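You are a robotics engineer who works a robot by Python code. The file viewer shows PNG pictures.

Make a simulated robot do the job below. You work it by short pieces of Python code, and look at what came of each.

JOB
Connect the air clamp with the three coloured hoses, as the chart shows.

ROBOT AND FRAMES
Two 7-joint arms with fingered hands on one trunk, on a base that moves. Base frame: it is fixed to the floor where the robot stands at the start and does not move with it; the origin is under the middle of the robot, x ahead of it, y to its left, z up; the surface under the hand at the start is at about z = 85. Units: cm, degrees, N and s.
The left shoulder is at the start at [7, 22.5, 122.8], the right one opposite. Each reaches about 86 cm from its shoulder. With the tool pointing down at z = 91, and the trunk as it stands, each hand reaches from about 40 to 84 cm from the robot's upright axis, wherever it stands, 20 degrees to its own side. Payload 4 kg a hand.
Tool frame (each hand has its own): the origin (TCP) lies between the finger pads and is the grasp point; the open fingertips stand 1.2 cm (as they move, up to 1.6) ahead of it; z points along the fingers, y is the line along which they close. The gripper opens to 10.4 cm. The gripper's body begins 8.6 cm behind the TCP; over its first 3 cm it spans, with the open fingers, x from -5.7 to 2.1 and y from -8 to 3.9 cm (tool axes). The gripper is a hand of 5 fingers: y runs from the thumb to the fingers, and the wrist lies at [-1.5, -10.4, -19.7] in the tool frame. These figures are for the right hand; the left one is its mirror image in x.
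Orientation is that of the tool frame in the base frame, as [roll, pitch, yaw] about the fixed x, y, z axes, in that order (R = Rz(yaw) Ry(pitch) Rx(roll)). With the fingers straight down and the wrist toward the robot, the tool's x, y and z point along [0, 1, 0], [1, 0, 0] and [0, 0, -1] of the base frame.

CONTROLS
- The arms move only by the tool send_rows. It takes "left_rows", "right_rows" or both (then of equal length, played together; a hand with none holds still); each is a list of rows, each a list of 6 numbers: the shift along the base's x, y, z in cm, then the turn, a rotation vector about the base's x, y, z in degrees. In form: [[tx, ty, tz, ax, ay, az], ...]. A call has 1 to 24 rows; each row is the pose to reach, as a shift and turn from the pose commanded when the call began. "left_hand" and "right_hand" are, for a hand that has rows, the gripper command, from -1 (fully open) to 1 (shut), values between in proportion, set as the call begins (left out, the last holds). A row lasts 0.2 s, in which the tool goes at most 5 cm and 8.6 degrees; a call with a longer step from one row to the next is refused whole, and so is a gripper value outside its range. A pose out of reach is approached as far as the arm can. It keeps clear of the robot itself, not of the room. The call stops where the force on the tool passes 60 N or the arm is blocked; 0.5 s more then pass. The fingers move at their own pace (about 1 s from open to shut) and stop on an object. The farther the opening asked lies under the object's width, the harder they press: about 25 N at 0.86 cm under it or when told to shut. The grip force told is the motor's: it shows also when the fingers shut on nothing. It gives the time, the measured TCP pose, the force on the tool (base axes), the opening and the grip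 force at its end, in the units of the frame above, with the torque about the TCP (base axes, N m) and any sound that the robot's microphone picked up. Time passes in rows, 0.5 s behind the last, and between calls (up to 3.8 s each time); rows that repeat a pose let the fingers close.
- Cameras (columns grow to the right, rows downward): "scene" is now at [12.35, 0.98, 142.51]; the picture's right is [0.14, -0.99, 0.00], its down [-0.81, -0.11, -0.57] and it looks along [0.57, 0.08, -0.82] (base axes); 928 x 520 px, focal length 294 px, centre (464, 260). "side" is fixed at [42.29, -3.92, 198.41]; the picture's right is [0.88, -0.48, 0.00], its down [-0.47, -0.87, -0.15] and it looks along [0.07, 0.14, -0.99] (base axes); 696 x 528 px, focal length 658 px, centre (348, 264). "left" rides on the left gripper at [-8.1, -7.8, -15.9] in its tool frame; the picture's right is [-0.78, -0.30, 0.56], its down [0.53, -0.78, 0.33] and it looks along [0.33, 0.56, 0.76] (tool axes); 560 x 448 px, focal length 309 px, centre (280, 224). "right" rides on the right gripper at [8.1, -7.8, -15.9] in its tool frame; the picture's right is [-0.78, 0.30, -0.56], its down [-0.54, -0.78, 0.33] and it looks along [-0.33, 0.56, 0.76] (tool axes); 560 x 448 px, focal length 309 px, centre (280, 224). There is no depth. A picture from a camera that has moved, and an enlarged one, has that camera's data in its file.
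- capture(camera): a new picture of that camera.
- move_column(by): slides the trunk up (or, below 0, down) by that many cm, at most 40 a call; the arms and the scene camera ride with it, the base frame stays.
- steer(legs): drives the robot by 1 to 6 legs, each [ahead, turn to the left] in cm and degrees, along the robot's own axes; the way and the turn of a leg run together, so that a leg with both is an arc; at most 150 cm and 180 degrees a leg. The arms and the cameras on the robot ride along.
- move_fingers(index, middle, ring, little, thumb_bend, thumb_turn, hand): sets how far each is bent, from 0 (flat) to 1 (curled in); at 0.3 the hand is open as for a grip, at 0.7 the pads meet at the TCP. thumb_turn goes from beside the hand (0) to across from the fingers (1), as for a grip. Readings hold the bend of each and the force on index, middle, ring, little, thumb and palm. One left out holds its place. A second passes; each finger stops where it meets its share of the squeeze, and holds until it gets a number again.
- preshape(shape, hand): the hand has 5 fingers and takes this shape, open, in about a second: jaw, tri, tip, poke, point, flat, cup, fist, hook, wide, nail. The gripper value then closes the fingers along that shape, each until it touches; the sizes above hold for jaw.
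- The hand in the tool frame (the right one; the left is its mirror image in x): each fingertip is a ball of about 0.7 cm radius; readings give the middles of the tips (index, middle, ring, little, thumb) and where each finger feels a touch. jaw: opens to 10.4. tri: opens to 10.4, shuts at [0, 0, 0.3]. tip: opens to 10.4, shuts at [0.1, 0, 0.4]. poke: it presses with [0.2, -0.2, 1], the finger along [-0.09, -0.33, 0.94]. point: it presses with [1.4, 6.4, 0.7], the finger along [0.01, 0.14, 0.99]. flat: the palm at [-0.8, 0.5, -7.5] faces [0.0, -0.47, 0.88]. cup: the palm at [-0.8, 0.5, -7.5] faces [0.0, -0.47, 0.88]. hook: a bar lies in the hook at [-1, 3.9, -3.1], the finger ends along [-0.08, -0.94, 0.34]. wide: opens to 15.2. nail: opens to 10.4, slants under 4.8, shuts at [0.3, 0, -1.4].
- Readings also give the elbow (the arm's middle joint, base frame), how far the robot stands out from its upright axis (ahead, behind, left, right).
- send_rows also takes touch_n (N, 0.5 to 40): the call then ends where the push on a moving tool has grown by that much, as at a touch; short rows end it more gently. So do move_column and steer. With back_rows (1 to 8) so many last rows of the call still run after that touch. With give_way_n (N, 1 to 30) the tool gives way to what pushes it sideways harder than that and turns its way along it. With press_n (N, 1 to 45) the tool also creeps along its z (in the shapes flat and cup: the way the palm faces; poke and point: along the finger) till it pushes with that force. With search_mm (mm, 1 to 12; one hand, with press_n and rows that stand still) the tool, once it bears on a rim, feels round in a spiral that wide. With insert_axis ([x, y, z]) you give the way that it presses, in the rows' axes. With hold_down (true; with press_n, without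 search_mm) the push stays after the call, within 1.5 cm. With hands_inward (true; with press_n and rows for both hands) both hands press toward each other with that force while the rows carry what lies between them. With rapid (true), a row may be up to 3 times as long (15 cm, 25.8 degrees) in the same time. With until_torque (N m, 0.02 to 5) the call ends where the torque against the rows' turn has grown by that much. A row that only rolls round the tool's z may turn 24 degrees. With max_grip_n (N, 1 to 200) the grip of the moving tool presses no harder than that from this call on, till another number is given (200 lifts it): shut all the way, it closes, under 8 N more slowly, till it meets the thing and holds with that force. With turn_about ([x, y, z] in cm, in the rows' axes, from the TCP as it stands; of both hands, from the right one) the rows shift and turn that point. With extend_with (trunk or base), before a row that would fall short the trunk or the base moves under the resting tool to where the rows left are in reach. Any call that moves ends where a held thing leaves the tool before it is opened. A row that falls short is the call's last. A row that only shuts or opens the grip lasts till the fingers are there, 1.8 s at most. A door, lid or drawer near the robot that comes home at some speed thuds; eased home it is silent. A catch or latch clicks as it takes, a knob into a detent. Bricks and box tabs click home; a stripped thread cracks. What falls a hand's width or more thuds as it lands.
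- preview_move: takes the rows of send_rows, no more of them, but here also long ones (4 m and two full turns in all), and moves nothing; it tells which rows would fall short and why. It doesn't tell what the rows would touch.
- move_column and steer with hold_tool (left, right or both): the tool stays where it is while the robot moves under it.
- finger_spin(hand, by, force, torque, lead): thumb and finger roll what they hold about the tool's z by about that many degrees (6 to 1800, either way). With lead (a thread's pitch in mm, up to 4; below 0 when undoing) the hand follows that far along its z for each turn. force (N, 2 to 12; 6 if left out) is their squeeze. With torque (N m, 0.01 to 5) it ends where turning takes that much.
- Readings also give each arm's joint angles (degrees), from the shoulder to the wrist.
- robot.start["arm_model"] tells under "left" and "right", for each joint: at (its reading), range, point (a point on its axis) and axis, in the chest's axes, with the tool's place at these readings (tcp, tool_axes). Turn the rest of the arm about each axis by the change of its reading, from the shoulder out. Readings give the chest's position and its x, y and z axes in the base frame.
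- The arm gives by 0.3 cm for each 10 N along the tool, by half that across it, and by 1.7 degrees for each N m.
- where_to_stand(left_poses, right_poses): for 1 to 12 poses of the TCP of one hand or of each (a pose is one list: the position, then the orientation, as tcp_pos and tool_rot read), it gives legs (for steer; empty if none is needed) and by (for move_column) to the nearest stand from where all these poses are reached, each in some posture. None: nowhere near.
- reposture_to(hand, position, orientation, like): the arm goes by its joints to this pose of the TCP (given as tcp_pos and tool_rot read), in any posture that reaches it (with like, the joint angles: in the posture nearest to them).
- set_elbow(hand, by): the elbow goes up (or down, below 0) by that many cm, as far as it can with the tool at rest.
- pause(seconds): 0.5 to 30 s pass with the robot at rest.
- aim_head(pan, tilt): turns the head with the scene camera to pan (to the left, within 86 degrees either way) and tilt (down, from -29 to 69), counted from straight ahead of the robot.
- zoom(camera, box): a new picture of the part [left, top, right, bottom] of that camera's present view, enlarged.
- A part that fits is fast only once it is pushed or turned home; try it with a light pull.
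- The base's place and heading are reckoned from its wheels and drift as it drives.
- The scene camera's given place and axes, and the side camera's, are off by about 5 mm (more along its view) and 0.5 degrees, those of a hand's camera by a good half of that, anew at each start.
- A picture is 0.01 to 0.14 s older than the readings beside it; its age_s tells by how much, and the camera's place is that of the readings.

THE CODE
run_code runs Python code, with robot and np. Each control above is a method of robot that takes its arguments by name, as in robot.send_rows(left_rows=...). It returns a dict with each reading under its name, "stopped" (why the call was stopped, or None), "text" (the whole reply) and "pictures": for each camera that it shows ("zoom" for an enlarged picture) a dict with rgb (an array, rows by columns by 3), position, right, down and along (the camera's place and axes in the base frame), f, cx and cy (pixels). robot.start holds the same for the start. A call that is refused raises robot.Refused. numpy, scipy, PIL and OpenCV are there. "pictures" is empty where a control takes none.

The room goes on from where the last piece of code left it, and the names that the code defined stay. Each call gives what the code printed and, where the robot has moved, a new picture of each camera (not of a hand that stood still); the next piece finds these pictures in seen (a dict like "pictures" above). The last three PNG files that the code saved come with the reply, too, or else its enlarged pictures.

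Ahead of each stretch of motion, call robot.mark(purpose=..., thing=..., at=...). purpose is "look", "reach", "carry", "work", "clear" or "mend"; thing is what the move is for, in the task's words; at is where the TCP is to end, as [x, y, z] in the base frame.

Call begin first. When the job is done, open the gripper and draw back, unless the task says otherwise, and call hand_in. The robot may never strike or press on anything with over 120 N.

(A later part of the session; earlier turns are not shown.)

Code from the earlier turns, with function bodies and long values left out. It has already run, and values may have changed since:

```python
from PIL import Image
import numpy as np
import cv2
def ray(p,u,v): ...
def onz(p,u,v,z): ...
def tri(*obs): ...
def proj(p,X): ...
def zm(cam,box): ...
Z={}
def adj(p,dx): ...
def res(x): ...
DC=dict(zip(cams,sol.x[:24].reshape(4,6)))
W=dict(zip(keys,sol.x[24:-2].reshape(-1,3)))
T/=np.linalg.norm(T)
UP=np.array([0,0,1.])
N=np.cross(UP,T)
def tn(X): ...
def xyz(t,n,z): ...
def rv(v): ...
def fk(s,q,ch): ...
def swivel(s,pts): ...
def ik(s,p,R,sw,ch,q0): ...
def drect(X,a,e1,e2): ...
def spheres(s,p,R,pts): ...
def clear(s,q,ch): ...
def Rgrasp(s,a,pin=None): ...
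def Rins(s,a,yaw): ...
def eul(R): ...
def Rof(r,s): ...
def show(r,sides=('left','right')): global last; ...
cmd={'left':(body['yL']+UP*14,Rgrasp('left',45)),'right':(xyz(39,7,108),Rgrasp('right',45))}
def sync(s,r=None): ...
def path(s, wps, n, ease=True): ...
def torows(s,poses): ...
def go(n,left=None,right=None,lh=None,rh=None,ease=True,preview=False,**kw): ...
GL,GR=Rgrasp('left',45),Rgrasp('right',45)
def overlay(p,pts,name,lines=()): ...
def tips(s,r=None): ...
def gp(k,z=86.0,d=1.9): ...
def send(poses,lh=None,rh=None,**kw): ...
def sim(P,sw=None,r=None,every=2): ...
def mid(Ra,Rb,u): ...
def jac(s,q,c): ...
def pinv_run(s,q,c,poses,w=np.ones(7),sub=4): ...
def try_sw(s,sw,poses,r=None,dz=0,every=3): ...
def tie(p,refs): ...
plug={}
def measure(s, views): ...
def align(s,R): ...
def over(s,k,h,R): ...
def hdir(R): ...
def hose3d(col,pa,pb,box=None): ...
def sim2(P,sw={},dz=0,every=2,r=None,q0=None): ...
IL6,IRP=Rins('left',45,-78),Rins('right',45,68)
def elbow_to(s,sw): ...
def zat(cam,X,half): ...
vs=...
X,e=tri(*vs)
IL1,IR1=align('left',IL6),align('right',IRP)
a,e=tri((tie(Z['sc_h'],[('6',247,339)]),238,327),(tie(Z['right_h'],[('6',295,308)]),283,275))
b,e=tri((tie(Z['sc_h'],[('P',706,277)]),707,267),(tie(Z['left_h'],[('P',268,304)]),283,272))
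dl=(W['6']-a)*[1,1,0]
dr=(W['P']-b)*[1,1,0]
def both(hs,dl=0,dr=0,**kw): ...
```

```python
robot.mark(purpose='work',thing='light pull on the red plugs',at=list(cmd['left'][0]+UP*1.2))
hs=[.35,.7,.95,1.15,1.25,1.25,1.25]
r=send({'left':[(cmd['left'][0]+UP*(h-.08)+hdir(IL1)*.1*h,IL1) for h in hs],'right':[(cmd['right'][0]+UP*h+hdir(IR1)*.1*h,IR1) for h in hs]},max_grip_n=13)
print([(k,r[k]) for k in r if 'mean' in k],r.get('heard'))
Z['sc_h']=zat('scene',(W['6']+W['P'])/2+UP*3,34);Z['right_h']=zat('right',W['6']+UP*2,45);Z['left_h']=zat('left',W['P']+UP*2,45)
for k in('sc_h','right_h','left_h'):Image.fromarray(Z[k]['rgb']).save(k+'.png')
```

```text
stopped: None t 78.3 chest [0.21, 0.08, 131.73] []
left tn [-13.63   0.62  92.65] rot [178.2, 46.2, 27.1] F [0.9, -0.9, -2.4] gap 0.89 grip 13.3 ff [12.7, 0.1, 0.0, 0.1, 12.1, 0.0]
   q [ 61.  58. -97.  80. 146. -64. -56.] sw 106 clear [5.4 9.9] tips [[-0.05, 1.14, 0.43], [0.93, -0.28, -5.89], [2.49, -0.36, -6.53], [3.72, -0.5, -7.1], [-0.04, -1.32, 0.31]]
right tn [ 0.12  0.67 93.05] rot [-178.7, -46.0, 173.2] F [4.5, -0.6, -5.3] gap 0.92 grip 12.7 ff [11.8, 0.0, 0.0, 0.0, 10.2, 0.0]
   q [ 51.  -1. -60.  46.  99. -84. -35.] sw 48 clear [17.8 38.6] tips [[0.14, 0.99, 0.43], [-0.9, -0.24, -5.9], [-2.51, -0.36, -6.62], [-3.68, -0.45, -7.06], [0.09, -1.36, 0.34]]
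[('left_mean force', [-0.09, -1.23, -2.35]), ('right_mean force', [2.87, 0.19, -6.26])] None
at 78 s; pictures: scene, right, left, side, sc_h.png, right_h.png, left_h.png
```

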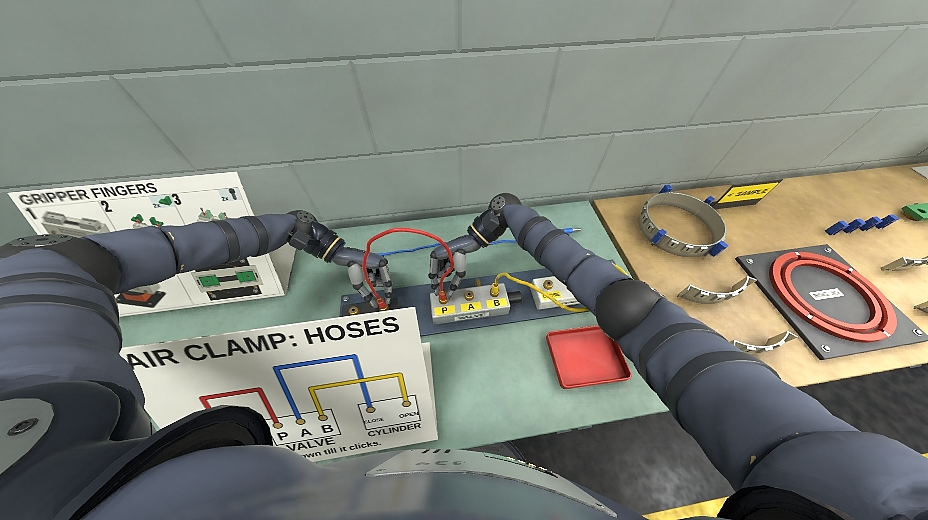

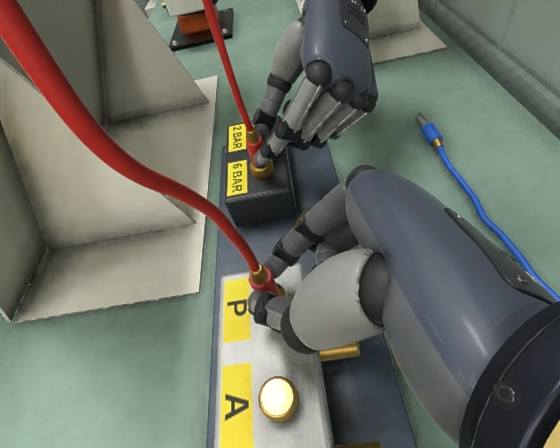

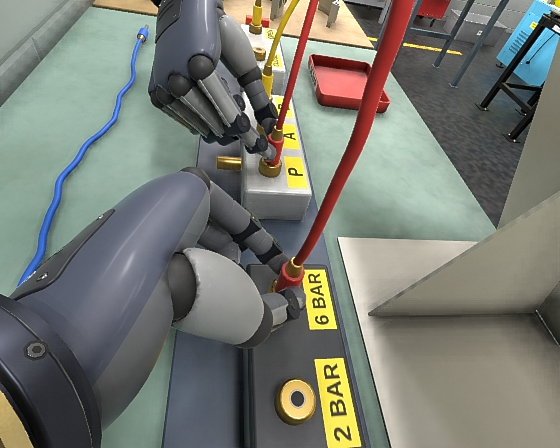

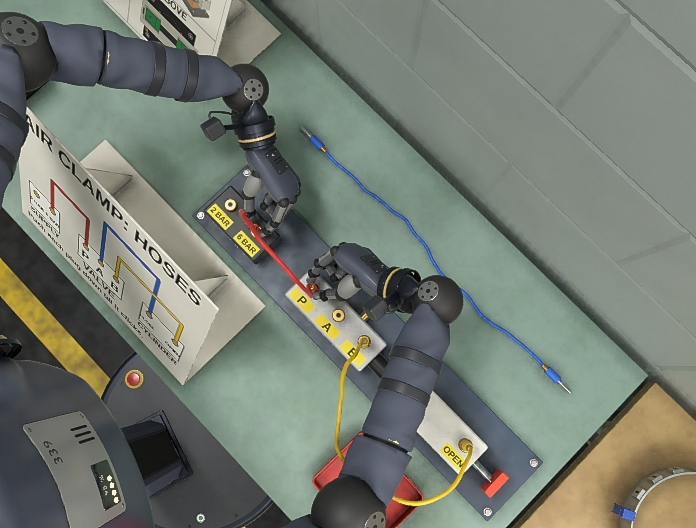

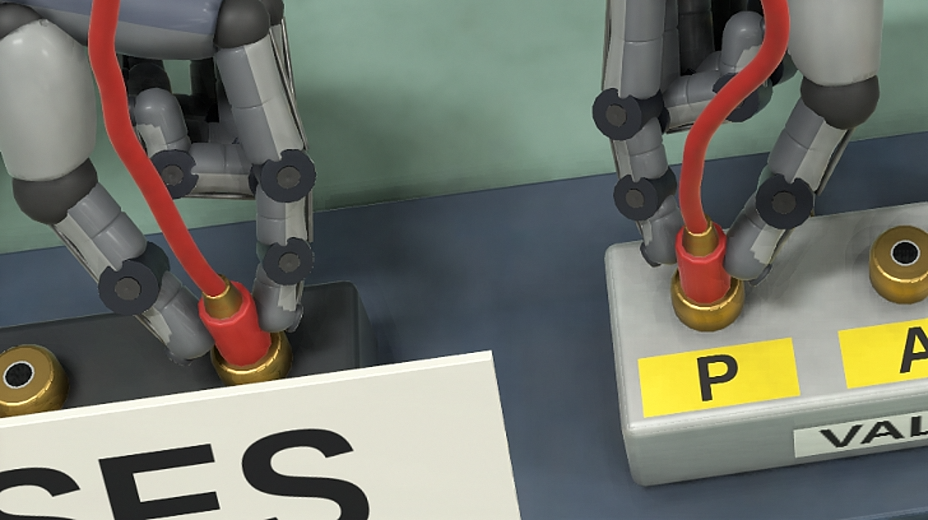

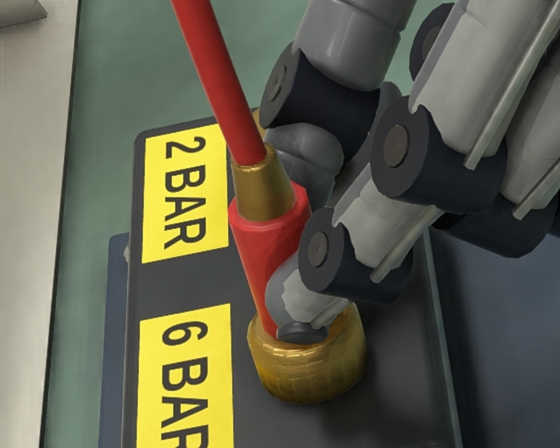

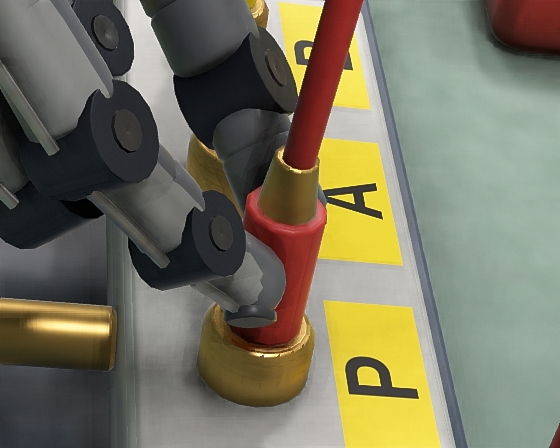

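```python
robot.mark(purpose='clear',thing='red plugs',at=list(cmd['right'][0]-hdir(IR1)*3+UP*3))
pL,RL=cmd['left'];pR,RR=cmd['right']
ks=[(0,-.1),(0,-.1),(.3,.1),(1.1,.7),(2.1,1.8),(3,3)]
r=send({'left':[(pL-hdir(RL)*a*1.3+UP*b,RL) for a,b in ks],'right':[(pR-hdir(RR)*a+UP*b,RR) for a,b in ks]},lh=0.34,rh=0.34,max_grip_n=200)
a,b=adj(robot.capture(camera='side')['pictures']['side'],DC['side']),adj(robot.capture(camera='scene')['pictures']['scene'],DC['scene'])
ma,mb=hose3d('r',a,b);dt=cv2.distanceTransform((~mb).astype(np.uint8),cv2.DIST_L2,3)
ys,xs=np.nonzero(ma[195:305,225:325]);pts=[]
for u,v in list(zip(xs+225,ys+195))[::12]:
    c=[z for z in np.arange(95,125,.5) if dt[tuple(np.round(proj(b,onz(a,u,v,z))[::-1]).astype(int))]<1]
    if c: pts.append(onz(a,u,v,max(c)));print(tn(pts[-1]),end='')
```

```text
stopped: None t 80.0 chest [0.03, 0.08, 131.85] []
left tn [-14.45   4.17  95.73] rot [178.2, 46.1, 27.2] F [0.3, -0.8, -0.1] gap 3.59 grip 0.0 ff [0.0, 0.0, 0.0, 0.0, 0.1, 0.0]
   q [ 66.  56. -97.  74. 147. -71. -54.] sw 105 clear [7.1 8.2] tips [[0.05, 2.38, 0.4], [0.79, -0.41, -4.71], [2.54, -0.76, -5.6], [3.53, -0.9, -6.25], [-0.08, -2.54, 0.29]]
right tn [ 1.21  3.49 96.38] rot [-178.9, -46.1, 173.6] F [-0.3, 0.3, -0.1] gap 3.37 grip 0.0 ff [0.0, 0.1, 0.0, 0.1, 0.1, 0.0]
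   q [ 59.  -3. -66.  38. 108. -85. -38.] sw 56 clear [20.7 39.2] tips [[0.12, 2.38, 0.44], [-0.79, -0.44, -4.89], [-2.63, -0.7, -5.6], [-3.69, -0.79, -6.39], [0.01, -2.44, 0.21]]
[-12.14  -0.44 111.  ][-10.07  -0.82 115.5 ][ -9.46  -0.92 116.  ][ -9.04  -1.21 116.5 ][ -8.4   -0.93 116.5 ][ -7.81  -1.04 117.  ][ -7.18  -0.76 117.  ][ -7.04  -1.14 117.5 ][ -6.77  -1.22 117.5 ][ -6.19  -1.33 118.  ][ -5.92  -1.59 118.  ][ -5.59  -1.47 117.5 ][ -5.28  -1.84 118.  ][ -4.66  -1.57 118.  ][ -4.3   -1.56 118.  ][ -4.03  -1.65 118.  ][ -3.76  -1.73 118.  ][ -3.34  -1.53 117.5 ][ -3.06  -1.79 117.5 ][ -2.53  -1.61 117.5 ][ -2.26  -1.58 117.  ][ -1.99  -1.85 117.  ][ -1.54  -1.64 116.5 ][ -1.09  -1.44 116.  ][ -0.82  -1.7  116.  ][ -0.36  -1.5  115.5 ][ -0.08  -1.77 115.5 ][  0.38  -1.56 115.  ][  0.66  -1.83 115.  ][  0.99  -1.59 113.5 ][  1.37  -1.77 113.5 ][  1.67  -1.75 113.  ][  2.06  -1.2  111.  ][  2.22  -1.26 110.  ][  2.39  -1.31 109.  ]
at 80 s; pictures: scene, right, left, side
```

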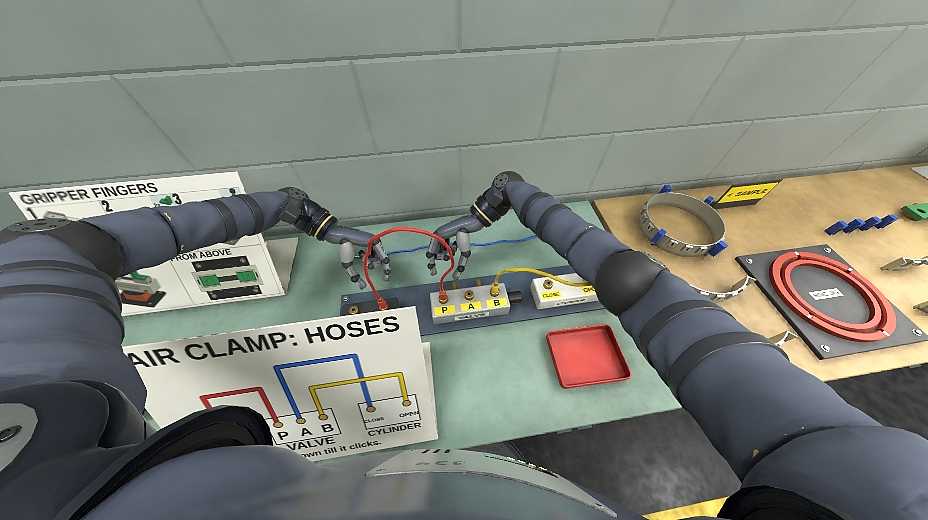

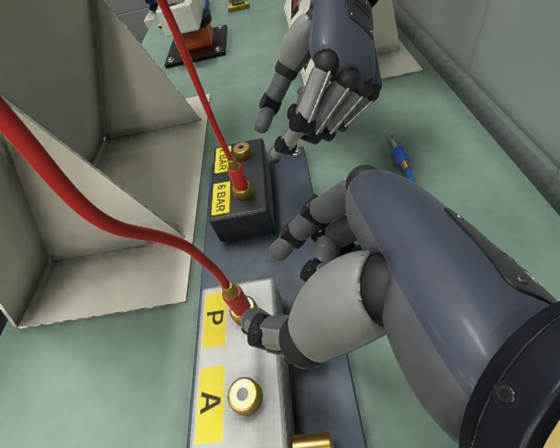

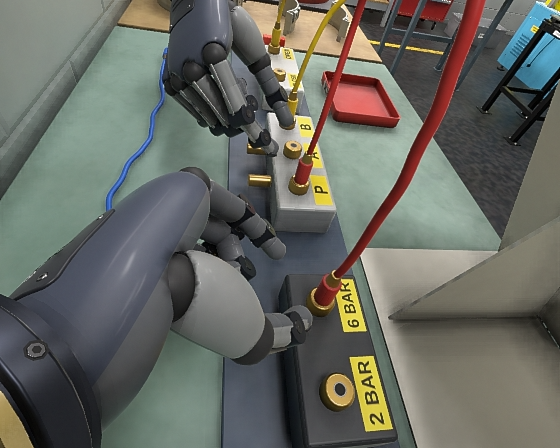

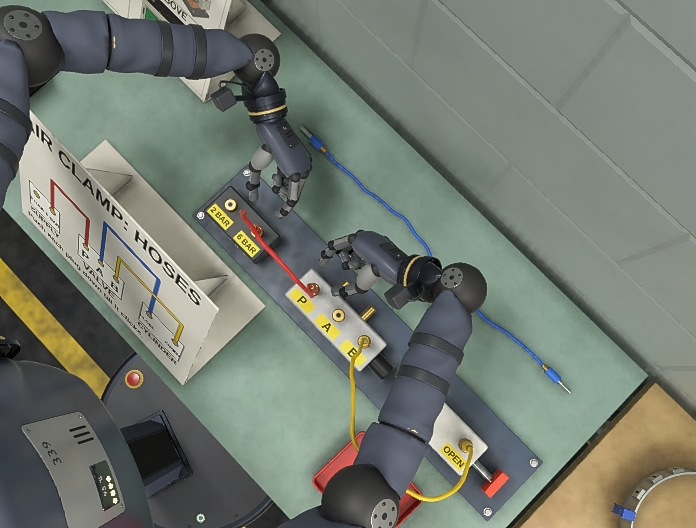

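```python
ARCH=[np.array([xyz(*p) for p in[(-13.5,0,95),(-13.6,0,100),(-13.4,-.2,105),(-12.1,-.4,111),(-10,-.8,115.5),(-7,-1.1,117.5),(-4.3,-1.6,118),(-1.5,-1.6,116.5),(1,-1.6,113.5),(2.4,-1.3,109),(2.2,-1,104),(.6,-.4,99),(0,0,95)]])]
RL,RR=cmd['left'][1],cmd['right'][1]
wl=[(xyz(-15.5,9,97),mid(RL,GL,.25)),(xyz(-17.5,16,96),mid(RL,GL,.65)),(gp('bL',92),GL)]
wr=[(xyz(8,9,97),mid(RR,GR,.25)),(xyz(24,16,96),mid(RR,GR,.65)),(gp('bR',92),GR)]
P=go(24,left=wl,right=wr,preview=True);q=sim2(P)
sv=dict(cmd);cmd['left']=P['left'][-1];cmd['right']=P['right'][-1]
P2={'left':path('left',[(gp('bL'),GL)],4),'right':path('right',[(gp('bR'),GR)],4)};cmd.update(sv)
sim2(P2,q0=q)
```

```text
every row is in reach
left fingertips at the last pose, as now bent (base frame): [[58.0, 34.1, 91.9], [56.1, 30.4, 96.1], [55.5, 30.9, 97.9], [55.4, 31.1, 99.2], [53.3, 32.7, 92.0]]
right fingertips at the last pose, as now bent (base frame): [[74.0, -20.6, 91.8], [70.4, -18.4, 96.1], [70.3, -19.1, 97.8], [70.3, -19.4, 99.2], [69.2, -21.9, 91.9]]
 0 |l [-15.   5.  96.] q[ 68.  57. -98.  75. 145. -68. -52.] sw105 e0.0 c[8. 8.] arch[7.] n21 |r [ 2.  4. 96.] q[ 59.  -1. -66.  42. 106. -83. -36.] sw57 e0.0 c[21. 40.] arch[7.] n18 hh 9
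 2 |l [-15.   6.  96.] q[  71.   60. -100.   80.  140.  -62.  -46.] sw105 e0.0 c[9. 9.] arch[8.] n20 |r [ 3.  6. 97.] q[ 61.   3. -68.  48. 103. -79. -31.] sw60 e0.0 c[21. 42.] arch[9.] n17 hh 11
 4 |l [-15.   8.  97.] q[  76.   62. -102.   86.  132.  -56.  -36.] sw105 e0.0 c[10. 11.] arch[10.] n19 |r [ 6.  7. 97.] q[ 63.   6. -70.  53.  98. -75. -25.] sw63 e0.0 c[21. 44.] arch[10.] n17 hh 14
 6 |l [-16.   9.  97.] q[  81.   63. -106.   91.  120.  -49.  -24.] sw105 e0.0 c[11. 12.] arch[9.] n18 |r [ 8.  9. 97.] q[ 65.  10. -72.  58.  92. -71. -18.] sw66 e0.0 c[21. 47.] arch[10.] n18 hh 18
 8 |l [-16.  11.  97.] q[  86.   63. -111.   95.  105.  -45.   -7.] sw106 e0.0 c[13. 14.] arch[7.] n19 |r [12. 11. 97.] q[ 67.  13. -75.  62.  85. -68. -12.] sw70 e0.0 c[21. 50.] arch[10.] n19 hh 21
10 |l [-17.  13.  97.] q[  91.   61. -115.   98.   88.  -44.   12.] sw108 e0.0 c[14. 16.] arch[5.] n21 |r [16. 13. 97.] q[ 69.  16. -78.  66.  76. -65.  -5.] sw74 e0.0 c[21. 53.] arch[11.] n20 hh 20
12 |l [-17.  15.  96.] q[  92.   58. -118.  100.   71.  -48.   31.] sw109 e0.0 c[14. 18.] arch[4.] n22 |r [20. 15. 96.] q[ 71.  18. -82.  68.  67. -63.   3.] sw78 e0.0 c[22. 53.] arch[11.] n22 hh 18
14 |l [-17.  16.  96.] q[  92.   54. -119.  102.   57.  -55.   47.] sw110 e0.0 c[14. 20.] arch[5.] n23 |r [24. 16. 96.] q[ 71.  20. -85.  70.  56. -62.  11.] sw81 e0.0 c[23. 54.] arch[12.] n23 hh 17
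16 |l [-18.  17.  95.] q[  91.   49. -120.  101.   48.  -64.   59.] sw111 e0.0 c[14. 20.] arch[7.] n23 |r [28. 17. 95.] q[ 71.  21. -88.  70.  45. -62.  19.] sw84 e0.0 c[24. 54.] arch[12.] n23 hh 15
18 |l [-18.  18.  94.] q[  89.   43. -122.   98.   43.  -73.   67.] sw113 e0.0 c[13. 21.] arch[5.] n24 |r [31. 18. 94.] q[ 70.  20. -91.  68.  35. -62.  26.] sw86 e0.0 c[26. 55.] arch[14.] n24 hh 14
20 |l [-18.  18.  93.] q[  86.   38. -123.   94.   40.  -80.   73.] sw114 e0.0 c[12. 21.] arch[4.] n24 |r [34. 19. 93.] q[ 69.  19. -93.  65.  26. -63.  33.] sw88 e0.0 c[29. 56.] arch[16.] n24 hh 14
22 |l [-19.  19.  92.] q[  83.   33. -124.   89.   38.  -86.   77.] sw116 e0.0 c[11. 21.] arch[3.] n24 |r [37. 19. 92.] q[ 68.  18. -95.  61.  18. -63.  38.] sw90 e0.0 c[30. 57.] arch[18.] n24 hh 14
23 |l [-19.  19.  92.] q[  82.   31. -124.   87.   38.  -88.   79.] sw116 e0.0 c[11. 21.] arch[2.] n24 |r [38. 19. 92.] q[ 67.  17. -96.  59.  16. -63.  41.] sw91 e0.0 c[31. 58.] arch[19.] n24 hh 14
 0 |l [-19.  19.  91.] q[  80.   30. -125.   85.   37.  -87.   79.] sw116 e0.0 c[10. 21.] arch[2.] n24 |r [38. 19. 91.] q[ 66.  16. -96.  56.  15. -62.  41.] sw91 e0.0 c[30. 58.] arch[19.] n24 hh 14
 2 |l [-19.  19.  87.] q[  76.   27. -125.   79.   36.  -84.   81.] sw117 e0.0 c[ 9. 21.] arch[2.] n24 |r [38. 19. 87.] q[ 63.  13. -97.  49.  13. -58.  44.] sw91 e0.0 c[30. 58.] arch[19.] n24 hh 14
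 3 |l [-19.  19.  86.] q[  75.   26. -125.   77.   36.  -83.   81.] sw118 e0.0 c[ 8. 21.] arch[1.] n24 |r [38. 19. 86.] q[ 62.  11. -98.  45.  12. -56.  44.] sw91 e0.0 c[30. 58.] arch[19.] n24 hh 14
at 80 s; pictures: scene, side
```

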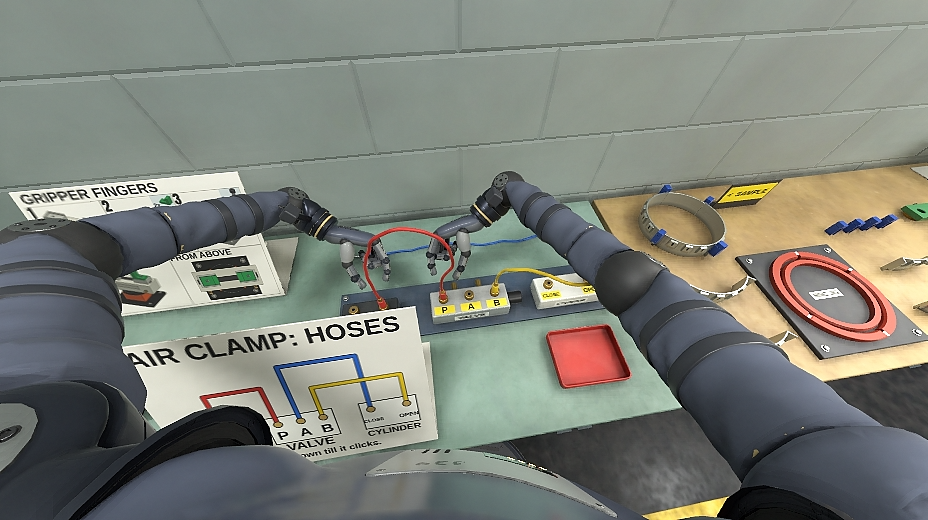

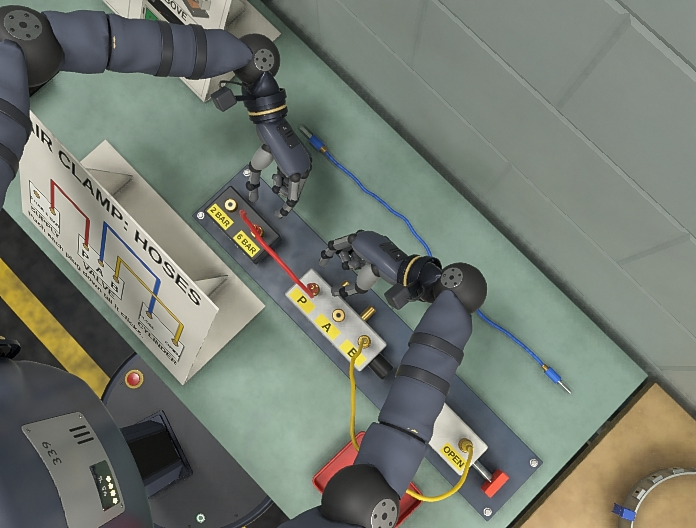

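```python
robot.mark(purpose='reach',thing='both plugs of the blue hose',at=list(gp('bR')))
wl[-1]=(gp('bL',90.5),GL);wr[-1]=(gp('bR',90.5),GR)
r=go(24,left=wl,right=wr)
Z['left_g1']=zm('left',[245,200,395,350]);Z['right_g1']=zm('right',[150,200,310,360])
for s,e in(('left','L'),('right','R')):
    tp=tips(s)
    pts={k:W[k] for k in W if k[1:2]==e and len(k)==5 and k[0] in 'b'};pts.update(i=tp[0],th=tp[4])
    overlay(Z[s+'_g1'],pts,s+'_o.png')
```

```text
stopped: None t 85.3 chest [0.09, -0.02, 132.16] []
left tn [-18.79  18.98  90.66] rot [179.5, -44.7, 106.4] F [0.6, -0.6, -0.5] gap 3.59 grip 0.0 ff [0.0, 0.1, 0.0, 0.0, 0.0, 0.1]
   q [  79.   30. -124.   85.   36.  -87.   79.] sw 116 clear [10.3 20.8] tips [[0.05, 2.38, 0.4], [0.79, -0.33, -4.69], [2.54, -0.76, -5.6], [3.67, -0.81, -6.18], [-0.08, -2.54, 0.29]]
right tn [37.77 19.04 90.53] rot [179.9, 44.7, 106.1] F [-0.5, 0.1, -0.6] gap 3.37 grip 0.1 ff [0.0, 0.0, 0.0, 0.1, 0.0, 0.1]
   q [ 66.  16. -98.  55.  16. -61.  43.] sw 93 clear [30.5 57.8] tips [[0.12, 2.38, 0.44], [-0.82, -0.37, -4.78], [-2.63, -0.7, -5.6], [-3.64, -0.84, -6.17], [0.01, -2.44, 0.21]]
at 85 s; pictures: scene, right, left, side, left_o.png, right_o.png
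```

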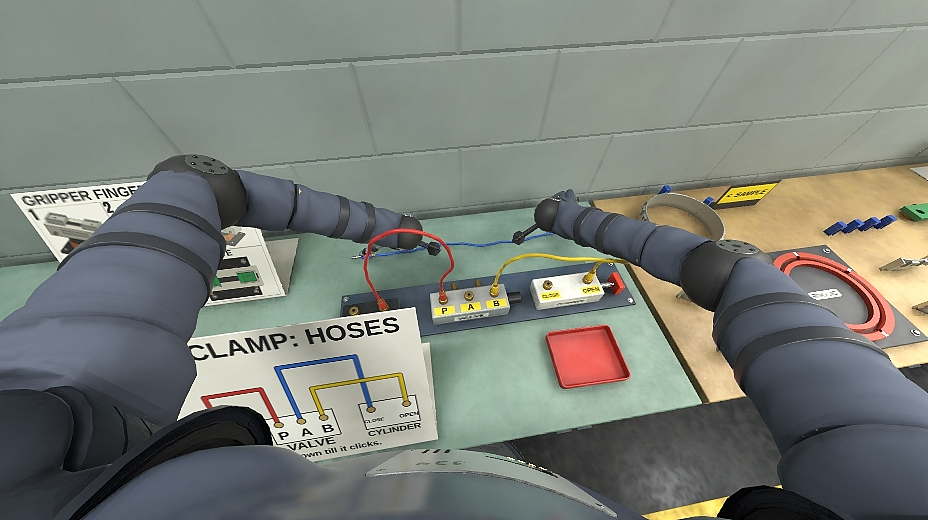

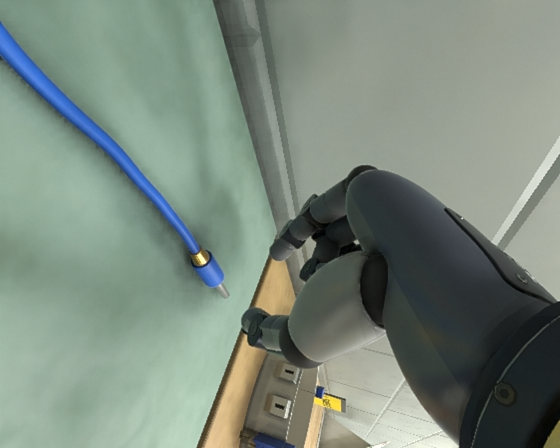

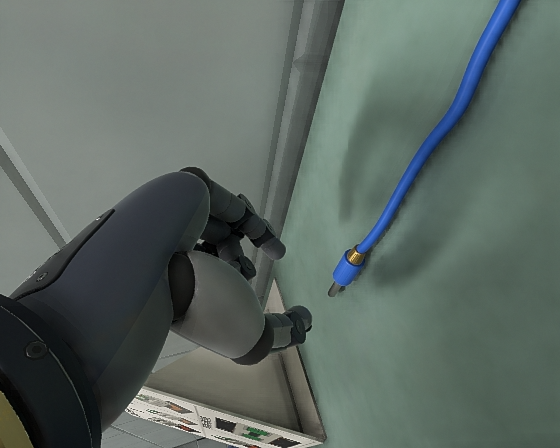

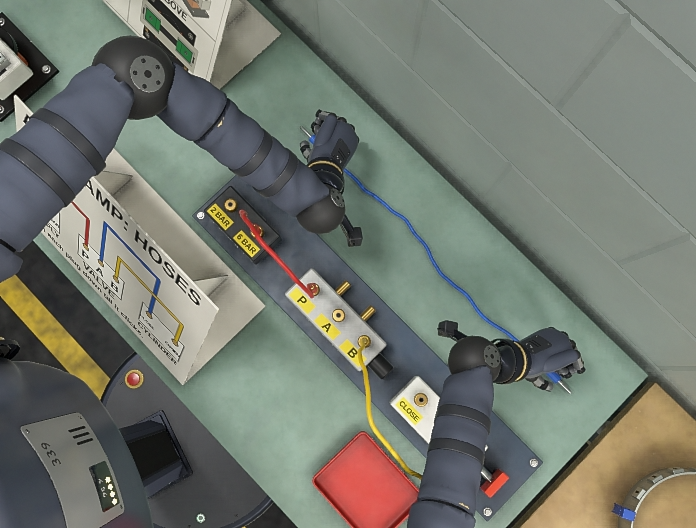

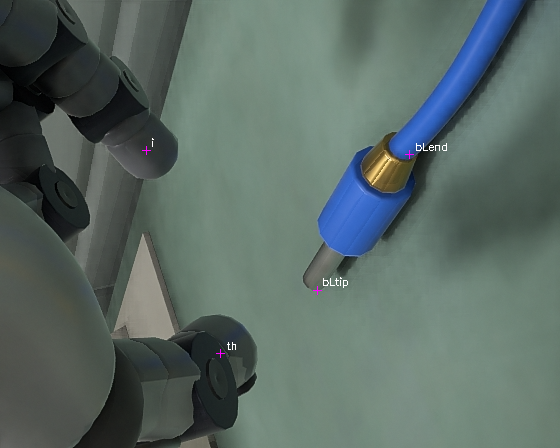

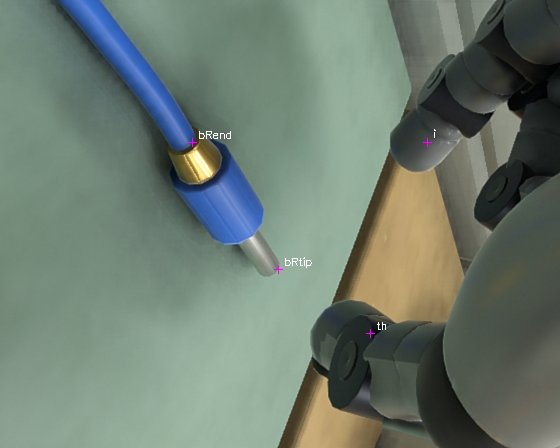

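```python
for k in('bLtip','bLend'):W[k]=W[k]+N*.08
zs=list(np.linspace(90.5,86.5,7)[1:])+[86.35,86.2,86.1,86.02]
r=send({'left':[(gp('bL',z),GL) for z in zs],'right':[(gp('bR',z),GR) for z in zs]},touch_n=6)
if abs(r['left_tcp_pos'][2]-86.08)<.15 and abs(r['right_tcp_pos'][2]-86.08)<.15:
    r=send({'left':[cmd['left']]*5,'right':[cmd['right']]*5},lh=1,rh=1,max_grip_n=200)
    if min(r['left_finger_gap'],r['right_finger_gap'])>0.6:
        robot.mark(purpose='carry',thing='blue hose',at=list(W['CLOSE']+UP*6))
        r=go(7,left=[(gp('bL',93)+T*1.5,GL)],right=[(gp('bR',93)-T*1.5,GR)])
        print(r.get('left_touch'),r.get('right_touch'))
Z['left_g4']=zm('left',[215,210,345,340]);Z['right_g4']=zm('right',[205,210,335,340])
```

```text
stopped: None t 88.1 chest [-0.01, 0.03, 132.1] []
left tn [-18.81  18.9   86.15] rot [179.5, -44.7, 106.4] F [-0.8, 0.3, 0.3] gap 3.59 grip 0.0 ff [0.0, 0.0, 0.0, 0.1, 0.0, 0.0]
   q [  73.   28. -122.   77.   33.  -84.   80.] sw 115 clear [ 7.6 20.8] tips [[0.05, 2.38, 0.4], [0.79, -0.33, -4.69], [2.54, -0.76, -5.6], [3.67, -0.81, -6.18], [-0.08, -2.54, 0.29]]
right tn [37.66 19.2  86.16] rot [179.8, 44.7, 106.1] F [0.0, -0.9, 0.2] gap 3.37 grip 0.0 ff [0.0, 0.1, 0.1, 0.0, 0.0, 0.0]
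   q [ 62.  11. -98.  45.  13. -55.  45.] sw 92 clear [29.6 57.7] tips [[0.12, 2.38, 0.44], [-0.82, -0.37, -4.78], [-2.63, -0.7, -5.6], [-3.64, -0.84, -6.17], [0.01, -2.44, 0.21]]
stopped: None t 90.8 chest [-0.04, 0.1, 132.16] []
left tn [-18.81  18.85  86.17] rot [179.5, -44.6, 106.3] F [-0.8, -0.1, 0.5] gap 0.9 grip 25.6 ff [22.6, 0.0, 0.0, 0.2, 22.5, 0.1]
   q [  73.   28. -122.   77.   33.  -84.   80.] sw 115 clear [ 7.7 20.8] tips [[-0.04, 0.87, 0.34], [0.75, -0.25, -5.91], [2.43, -0.52, -6.52], [3.7, -0.63, -7.06], [0.07, -1.29, 0.22]]
right tn [37.79 19.14 86.17] rot [179.8, 44.8, 106.0] F [0.3, -0.2, 3.9] gap 0.77 grip 23.8 ff [22.1, 0.1, 0.0, 0.1, 17.9, 0.0]
   q [ 62.  11. -98.  45.  13. -55.  45.] sw 92 clear [29.5 57.6] tips [[0.2, 0.92, 0.43], [-0.77, -0.23, -5.84], [-2.55, -0.54, -6.51], [-3.71, -0.43, -7.02], [0.03, -1.34, 0.23]]
stopped: None t 92.7 chest [0.13, -0.05, 132.14] []
left tn [-17.2   19.13  93.25] rot [179.4, -45.1, 106.8] F [0.1, 0.9, -0.1] gap 0.9 grip 25.2 ff [22.5, 0.0, 0.0, 0.1, 22.4, 0.0]
   q [  79.   30. -119.   86.   36.  -92.   76.] sw 111 clear [10.3 20.7] tips [[-0.04, 0.87, 0.34], [0.75, -0.25, -5.91], [2.47, -0.45, -6.48], [3.7, -0.63, -7.06], [0.07, -1.29, 0.22]]
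right tn [36.38 19.05 93.01] rot [179.8, 44.7, 106.1] F [-0.2, -0.8, 0.3] gap 0.88 grip 11.3 ff [10.3, 0.0, 0.0, 0.1, 10.6, 0.1]
   q [ 68.  17. -97.  61.  17. -66.  42.] sw 91 clear [29.7 56.5] tips [[0.14, 1.03, 0.36], [-0.77, -0.23, -5.84], [-2.49, -0.41, -6.56], [-3.71, -0.43, -7.02], [0.11, -1.38, 0.35]]
[[-0.12, 0.59, 0.41], None, None, None, [-0.08, -0.78, 0.33]] [[0.19, 0.51, 0.5], None, None, None, [0.21, -0.83, 0.34]]
at 93 s; pictures: scene, right, left, side, 161_zoom.png, 162_zoom.png
```

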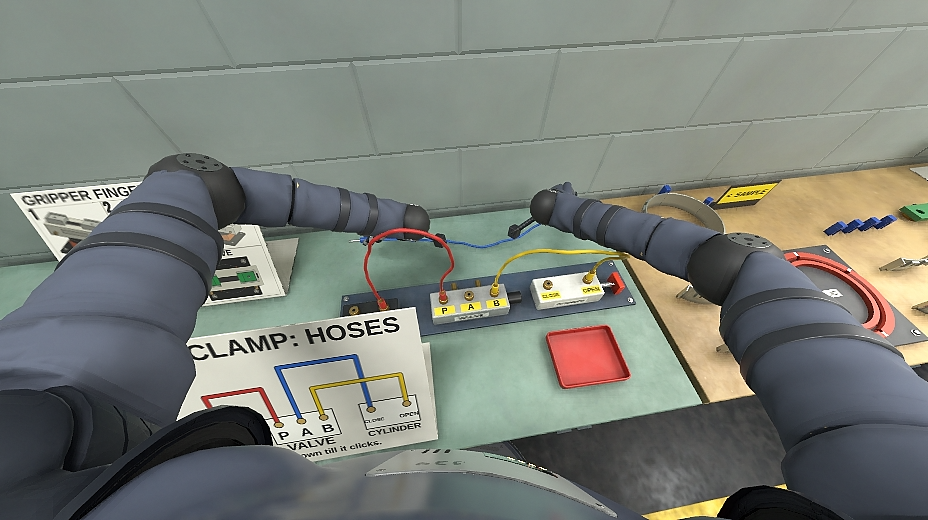

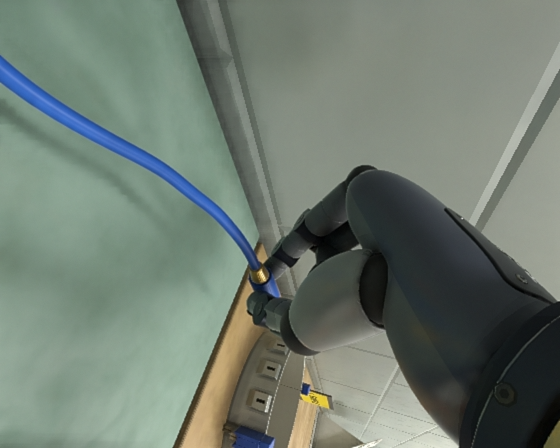

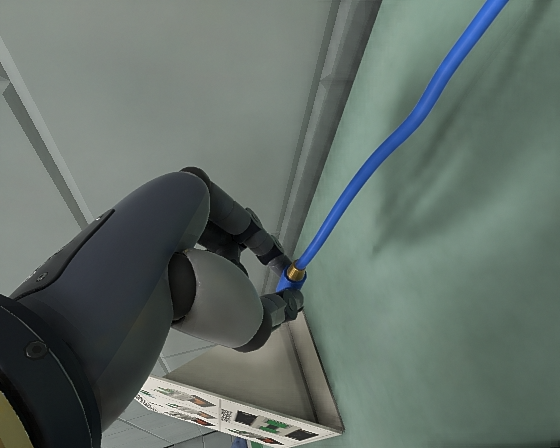

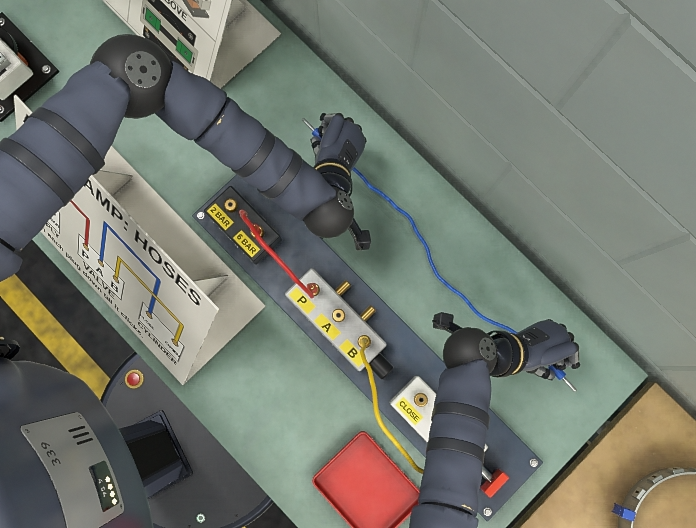

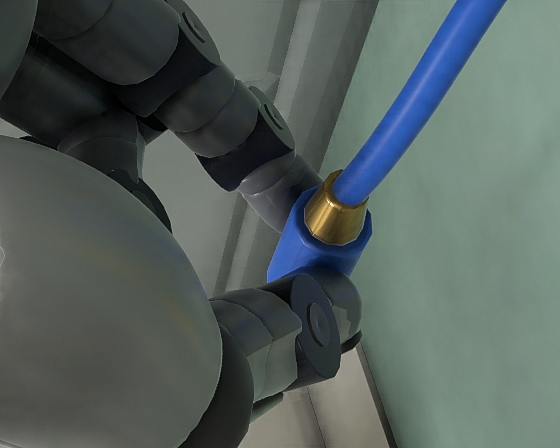

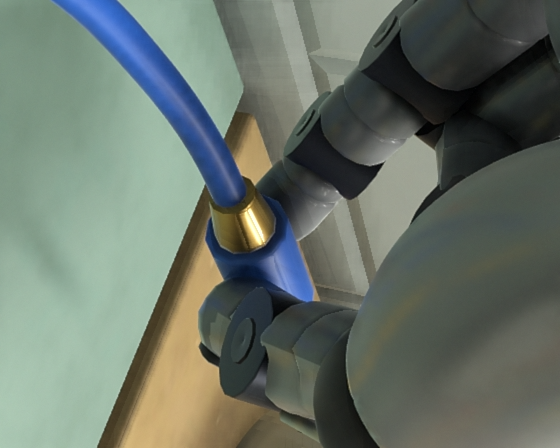

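```python
ILA,IRC=Rins('left',45,-85),Rins('right',45,62)
plug['left']=(np.array([2.7,-.1,3.55]),np.array([.707,0,.707]));plug['right']=(np.array([-2.8,-.15,3.65]),np.array([-.707,0,.707]))
wl=[(xyz(-12,18.5,98),mid(GL,ILA,.25)),(xyz(-3,15.5,101),mid(GL,ILA,.6)),(xyz(4.5,8,100.5),mid(GL,ILA,.9)),over('left','A',2.5,ILA)]
wr=[(xyz(33.5,18,97),mid(GR,IRC,.25)),(xyz(29,14,100),mid(GR,IRC,.6)),(xyz(25.5,6,100),mid(GR,IRC,.9)),over('right','CLOSE',2.5,IRC)]
P=go(24,left=wl,right=wr,preview=True);q=sim2(P)
sv=dict(cmd);cmd['left']=P['left'][-1];cmd['right']=P['right'][-1]
P2={'left':path('left',[over('left','A',-3.2,ILA)],4),'right':path('right',[over('right','CLOSE',-3.2,IRC)],4)};cmd.update(sv)
sim2(P2,q0=q)
```

```text
every row is in reach
left fingertips at the last pose, as now bent (base frame): [[45.1, 3.3, 98.3], [49.4, 6.2, 102.1], [51.0, 7.0, 101.4], [52.0, 7.6, 100.9], [44.2, 5.6, 98.4]]
right fingertips at the last pose, as now bent (base frame): [[50.2, -12.9, 98.4], [54.9, -15.1, 102.2], [56.5, -15.7, 101.4], [57.6, -16.0, 100.9], [49.8, -15.3, 98.4]]
 0 |l [-17.  19.  94.] q[  81.   32. -118.   88.   37.  -89.   74.] sw110 e0.0 c[11. 21.] arch[3.] n24 |r [36. 19. 94.] q[ 69.  18. -96.  62.  20. -65.  39.] sw91 e0.0 c[30. 57.] arch[17.] n24 hh 11
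 2 |l [-15.  19.  95.] q[  83.   35. -116.   92.   40.  -84.   68.] sw108 e0.0 c[12. 21.] arch[4.] n25 |r [35. 19. 95.] q[ 71.  21. -94.  66.  27. -62.  33.] sw90 e0.0 c[29. 57.] arch[17.] n24 hh 12
 4 |l [-14.  19.  97.] q[  86.   39. -113.   95.   45.  -78.   61.] sw106 e0.0 c[13. 21.] arch[5.] n25 |r [34. 18. 96.] q[ 72.  23. -91.  68.  37. -60.  25.] sw88 e0.0 c[29. 58.] arch[17.] n24 hh 13
 6 |l [-12.  18.  98.] q[  87.   41. -110.   95.   52.  -71.   53.] sw104 e0.0 c[13. 21.] arch[7.] n25 |r [33. 18. 97.] q[ 74.  25. -89.  68.  50. -58.  14.] sw87 e0.0 c[29. 60.] arch[18.] n24 hh 15
 8 |l [-9. 18. 99.] q[  88.   43. -107.   95.   62.  -65.   42.] sw102 e0.0 c[14. 21.] arch[7.] n25 |r [32. 17. 98.] q[ 74.  26. -85.  66.  63. -58.   2.] sw84 e0.0 c[30. 62.] arch[20.] n24 hh 17
10 |l [ -7.  17. 100.] q[  87.   44. -103.   92.   74.  -60.   30.] sw100 e0.0 c[14. 21.] arch[7.] n24 |r [31. 16. 99.] q[ 74.  26. -81.  62.  76. -61. -10.] sw81 e0.0 c[32. 64.] arch[22.] n23 hh 19
12 |l [ -4.  16. 101.] q[ 85.  43. -99.  87.  88. -58.  15.] sw97 e0.0 c[13. 20.] arch[8.] n24 |r [ 30.  15. 100.] q[ 73.  26. -77.  58.  87. -66. -21.] sw78 e0.0 c[34. 66.] arch[24.] n22 hh 22
14 |l [ -1.  15. 101.] q[ 81.  40. -94.  80. 100. -58.   1.] sw94 e0.0 c[12. 20.] arch[9.] n23 |r [ 28.  13. 100.] q[ 71.  24. -73.  52.  95. -72. -30.] sw74 e0.0 c[35. 67.] arch[26.] n21 hh 24
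16 |l [  1.  13. 101.] q[ 77.  38. -90.  76. 110. -61. -10.] sw90 e0.0 c[10. 19.] arch[10.] n23 |r [ 27.  11. 100.] q[ 70.  23. -70.  48. 102. -78. -37.] sw72 e0.0 c[37. 66.] arch[28.] n19 hh 20
18 |l [  3.  10. 101.] q[ 72.  35. -86.  73. 118. -64. -19.] sw87 e0.0 c[ 9. 19.] arch[9.] n23 |r [ 26.   8. 100.] q[ 68.  23. -68.  45. 108. -84. -41.] sw70 e0.0 c[37. 65.] arch[26.] n17 hh 17
20 |l [  5.   7. 100.] q[ 69.  33. -83.  71. 123. -66. -25.] sw84 e0.0 c[ 7. 20.] arch[9.] n23 |r [ 25.   6. 100.] q[ 65.  23. -67.  45. 112. -90. -43.] sw69 e0.0 c[36. 64.] arch[24.] n16 hh 14
22 |l [ 6.  3. 99.] q[ 64.  33. -83.  75. 126. -65. -28.] sw83 e0.0 c[ 5. 20.] arch[6.] n20 |r [25.  2. 99.] q[ 62.  25. -65.  48. 116. -93. -45.] sw69 e0.0 c[34. 64.] arch[22.] n14 hh 12
23 |l [ 6.  1. 98.] q[ 62.  34. -82.  77. 127. -65. -30.] sw82 e0.0 c[ 5. 20.] arch[5.] n19 |r [25.  1. 98.] q[ 60.  27. -65.  50. 117. -94. -46.] sw69 e0.0 c[33. 64.] arch[22.] n13 hh 12
 0 |l [ 6.  1. 97.] q[ 61.  33. -82.  75. 127. -64. -31.] sw82 e0.0 c[ 4. 20.] arch[5.] n19 |r [25.  1. 97.] q[ 59.  26. -65.  48. 117. -94. -48.] sw70 e0.0 c[34. 64.] arch[22.] n13 hh 12
 2 |l [ 6.  1. 94.] q[ 58.  31. -83.  70. 127. -64. -35.] sw82 e0.0 c[ 3. 20.] arch[4.] n19 |r [25.  1. 94.] q[ 58.  22. -66.  41. 116. -93. -53.] sw70 e0.0 c[35. 64.] arch[23.] n13 hh 12
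 3 |l [ 6.  1. 93.] q[ 57.  30. -83.  68. 127. -64. -37.] sw82 e0.0 c[ 2. 20.] arch[3.] n19 |r [25.  1. 93.] q[ 57.  21. -66.  37. 115. -93. -55.] sw70 e0.0 c[35. 64.] arch[23.] n13 hh 12
at 94 s; pictures: scene, side
```

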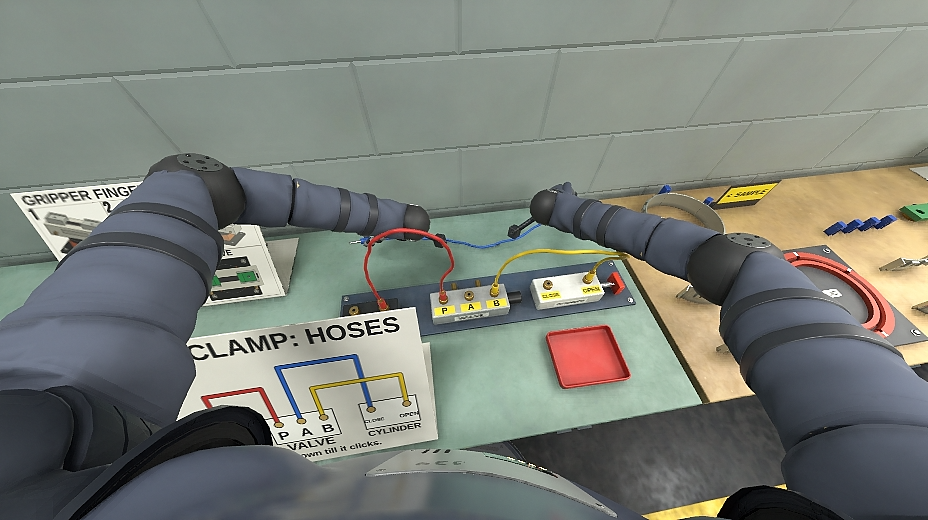

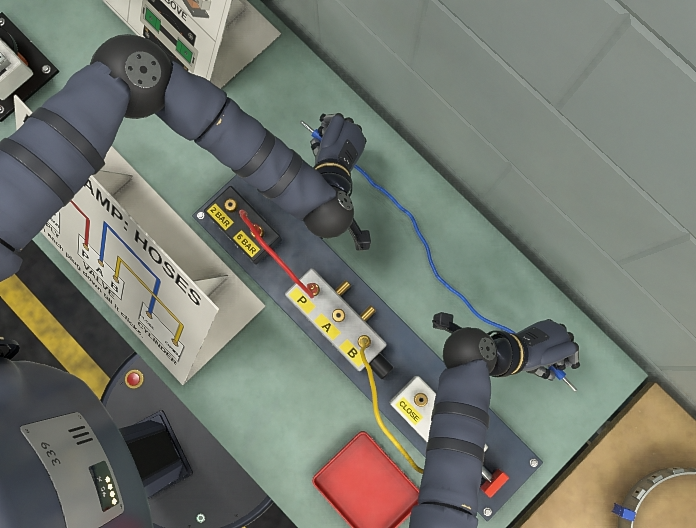

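```python
r=go(20,left=wl[:3],right=wr[:3],max_grip_n=13)
Z['left_g4']=zm('left',[215,210,345,340]);Z['right_g4']=zm('right',[205,210,335,340])
```

```text
stopped: stopped in row 5 (left hand): the held thing left the tool; the commanded pose is now the measured one t 95.5 chest [0.09, 0.06, 132.04] ['heard: thud']
left tn [-14.85  18.98  96.03] rot [-171.6, -35.8, 93.1] F [-0.4, -0.3, 0.3] gap 0.0 grip 1.4 ff [0.1, 0.0, 0.0, 0.1, 0.0, 0.0]
   q [  85.   36. -116.   93.   42.  -82.   67.] sw 108 clear [12.4 21. ] tips [[-0.19, 0.56, 0.46], [0.95, -0.4, -4.73], [2.52, -0.86, -5.55], [3.67, -0.95, -6.22], [0.05, -0.94, 0.32]]
right tn [35.18 18.73 95.23] rot [-173.6, 35.0, 115.9] F [0.8, -0.1, -0.5] gap 0.85 grip 6.6 ff [5.7, 0.0, 0.0, 0.0, 5.8, 0.0]
   q [ 72.  22. -94.  66.  31. -61.  31.] sw 90 clear [29.2 57.7] tips [[0.14, 1.03, 0.36], [-0.77, -0.23, -5.84], [-2.49, -0.41, -6.56], [-3.71, -0.43, -7.02], [-0.04, -1.55, 0.31]]
at 96 s; pictures: scene, right, left, side, 167_zoom.png, 168_zoom.png
```

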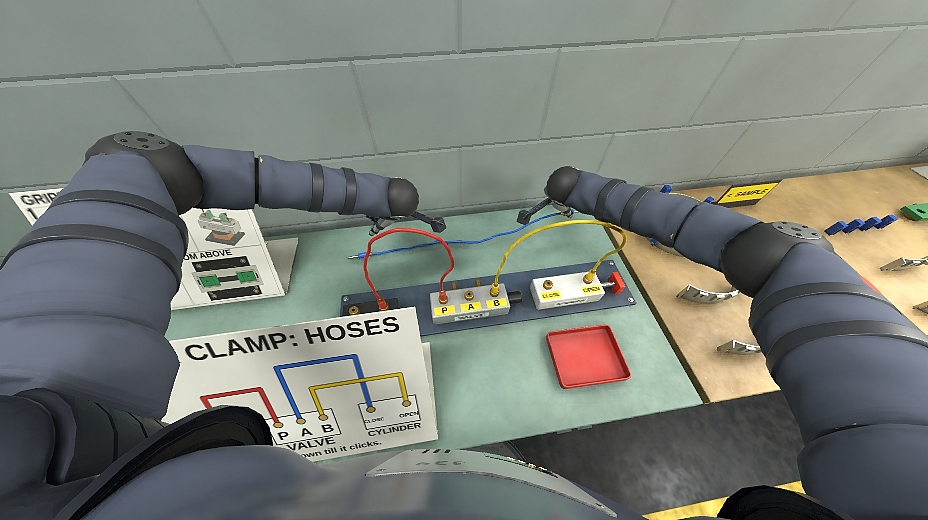

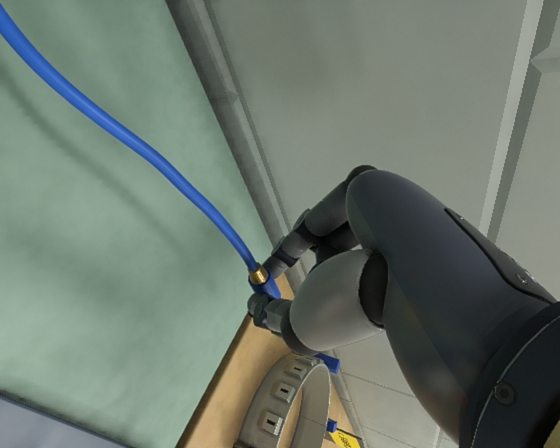

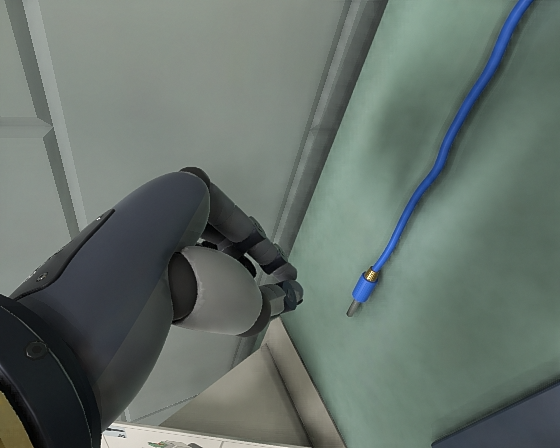

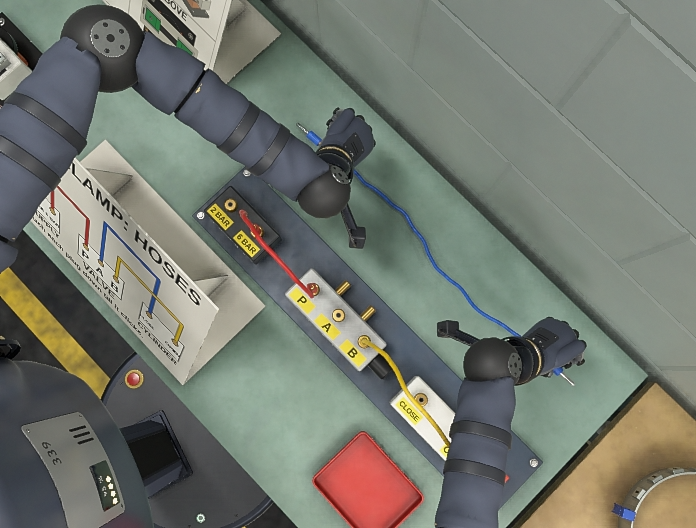

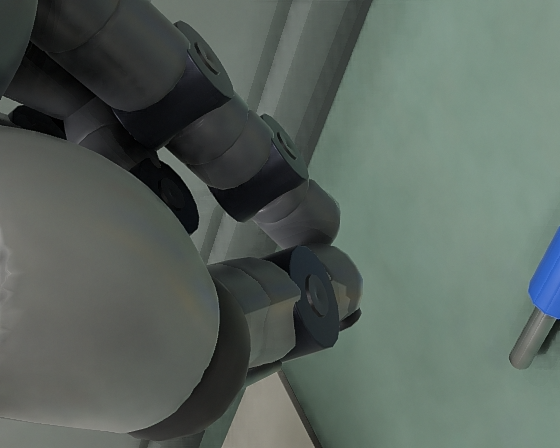

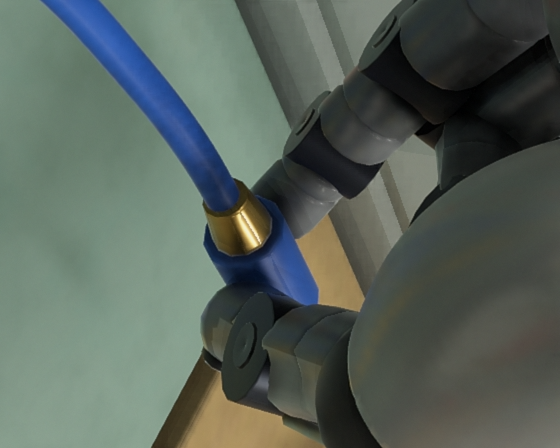

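```python
Z['left_m']=zm('left',[315,245,415,335]);Z['sc_m']=zm('scene',[325,232,405,277]);Z['side_m']=zm('side',[270,100,370,176])
```

```text
at 98 s; pictures: 170_zoom.png, 171_zoom.png, 172_zoom.png
```

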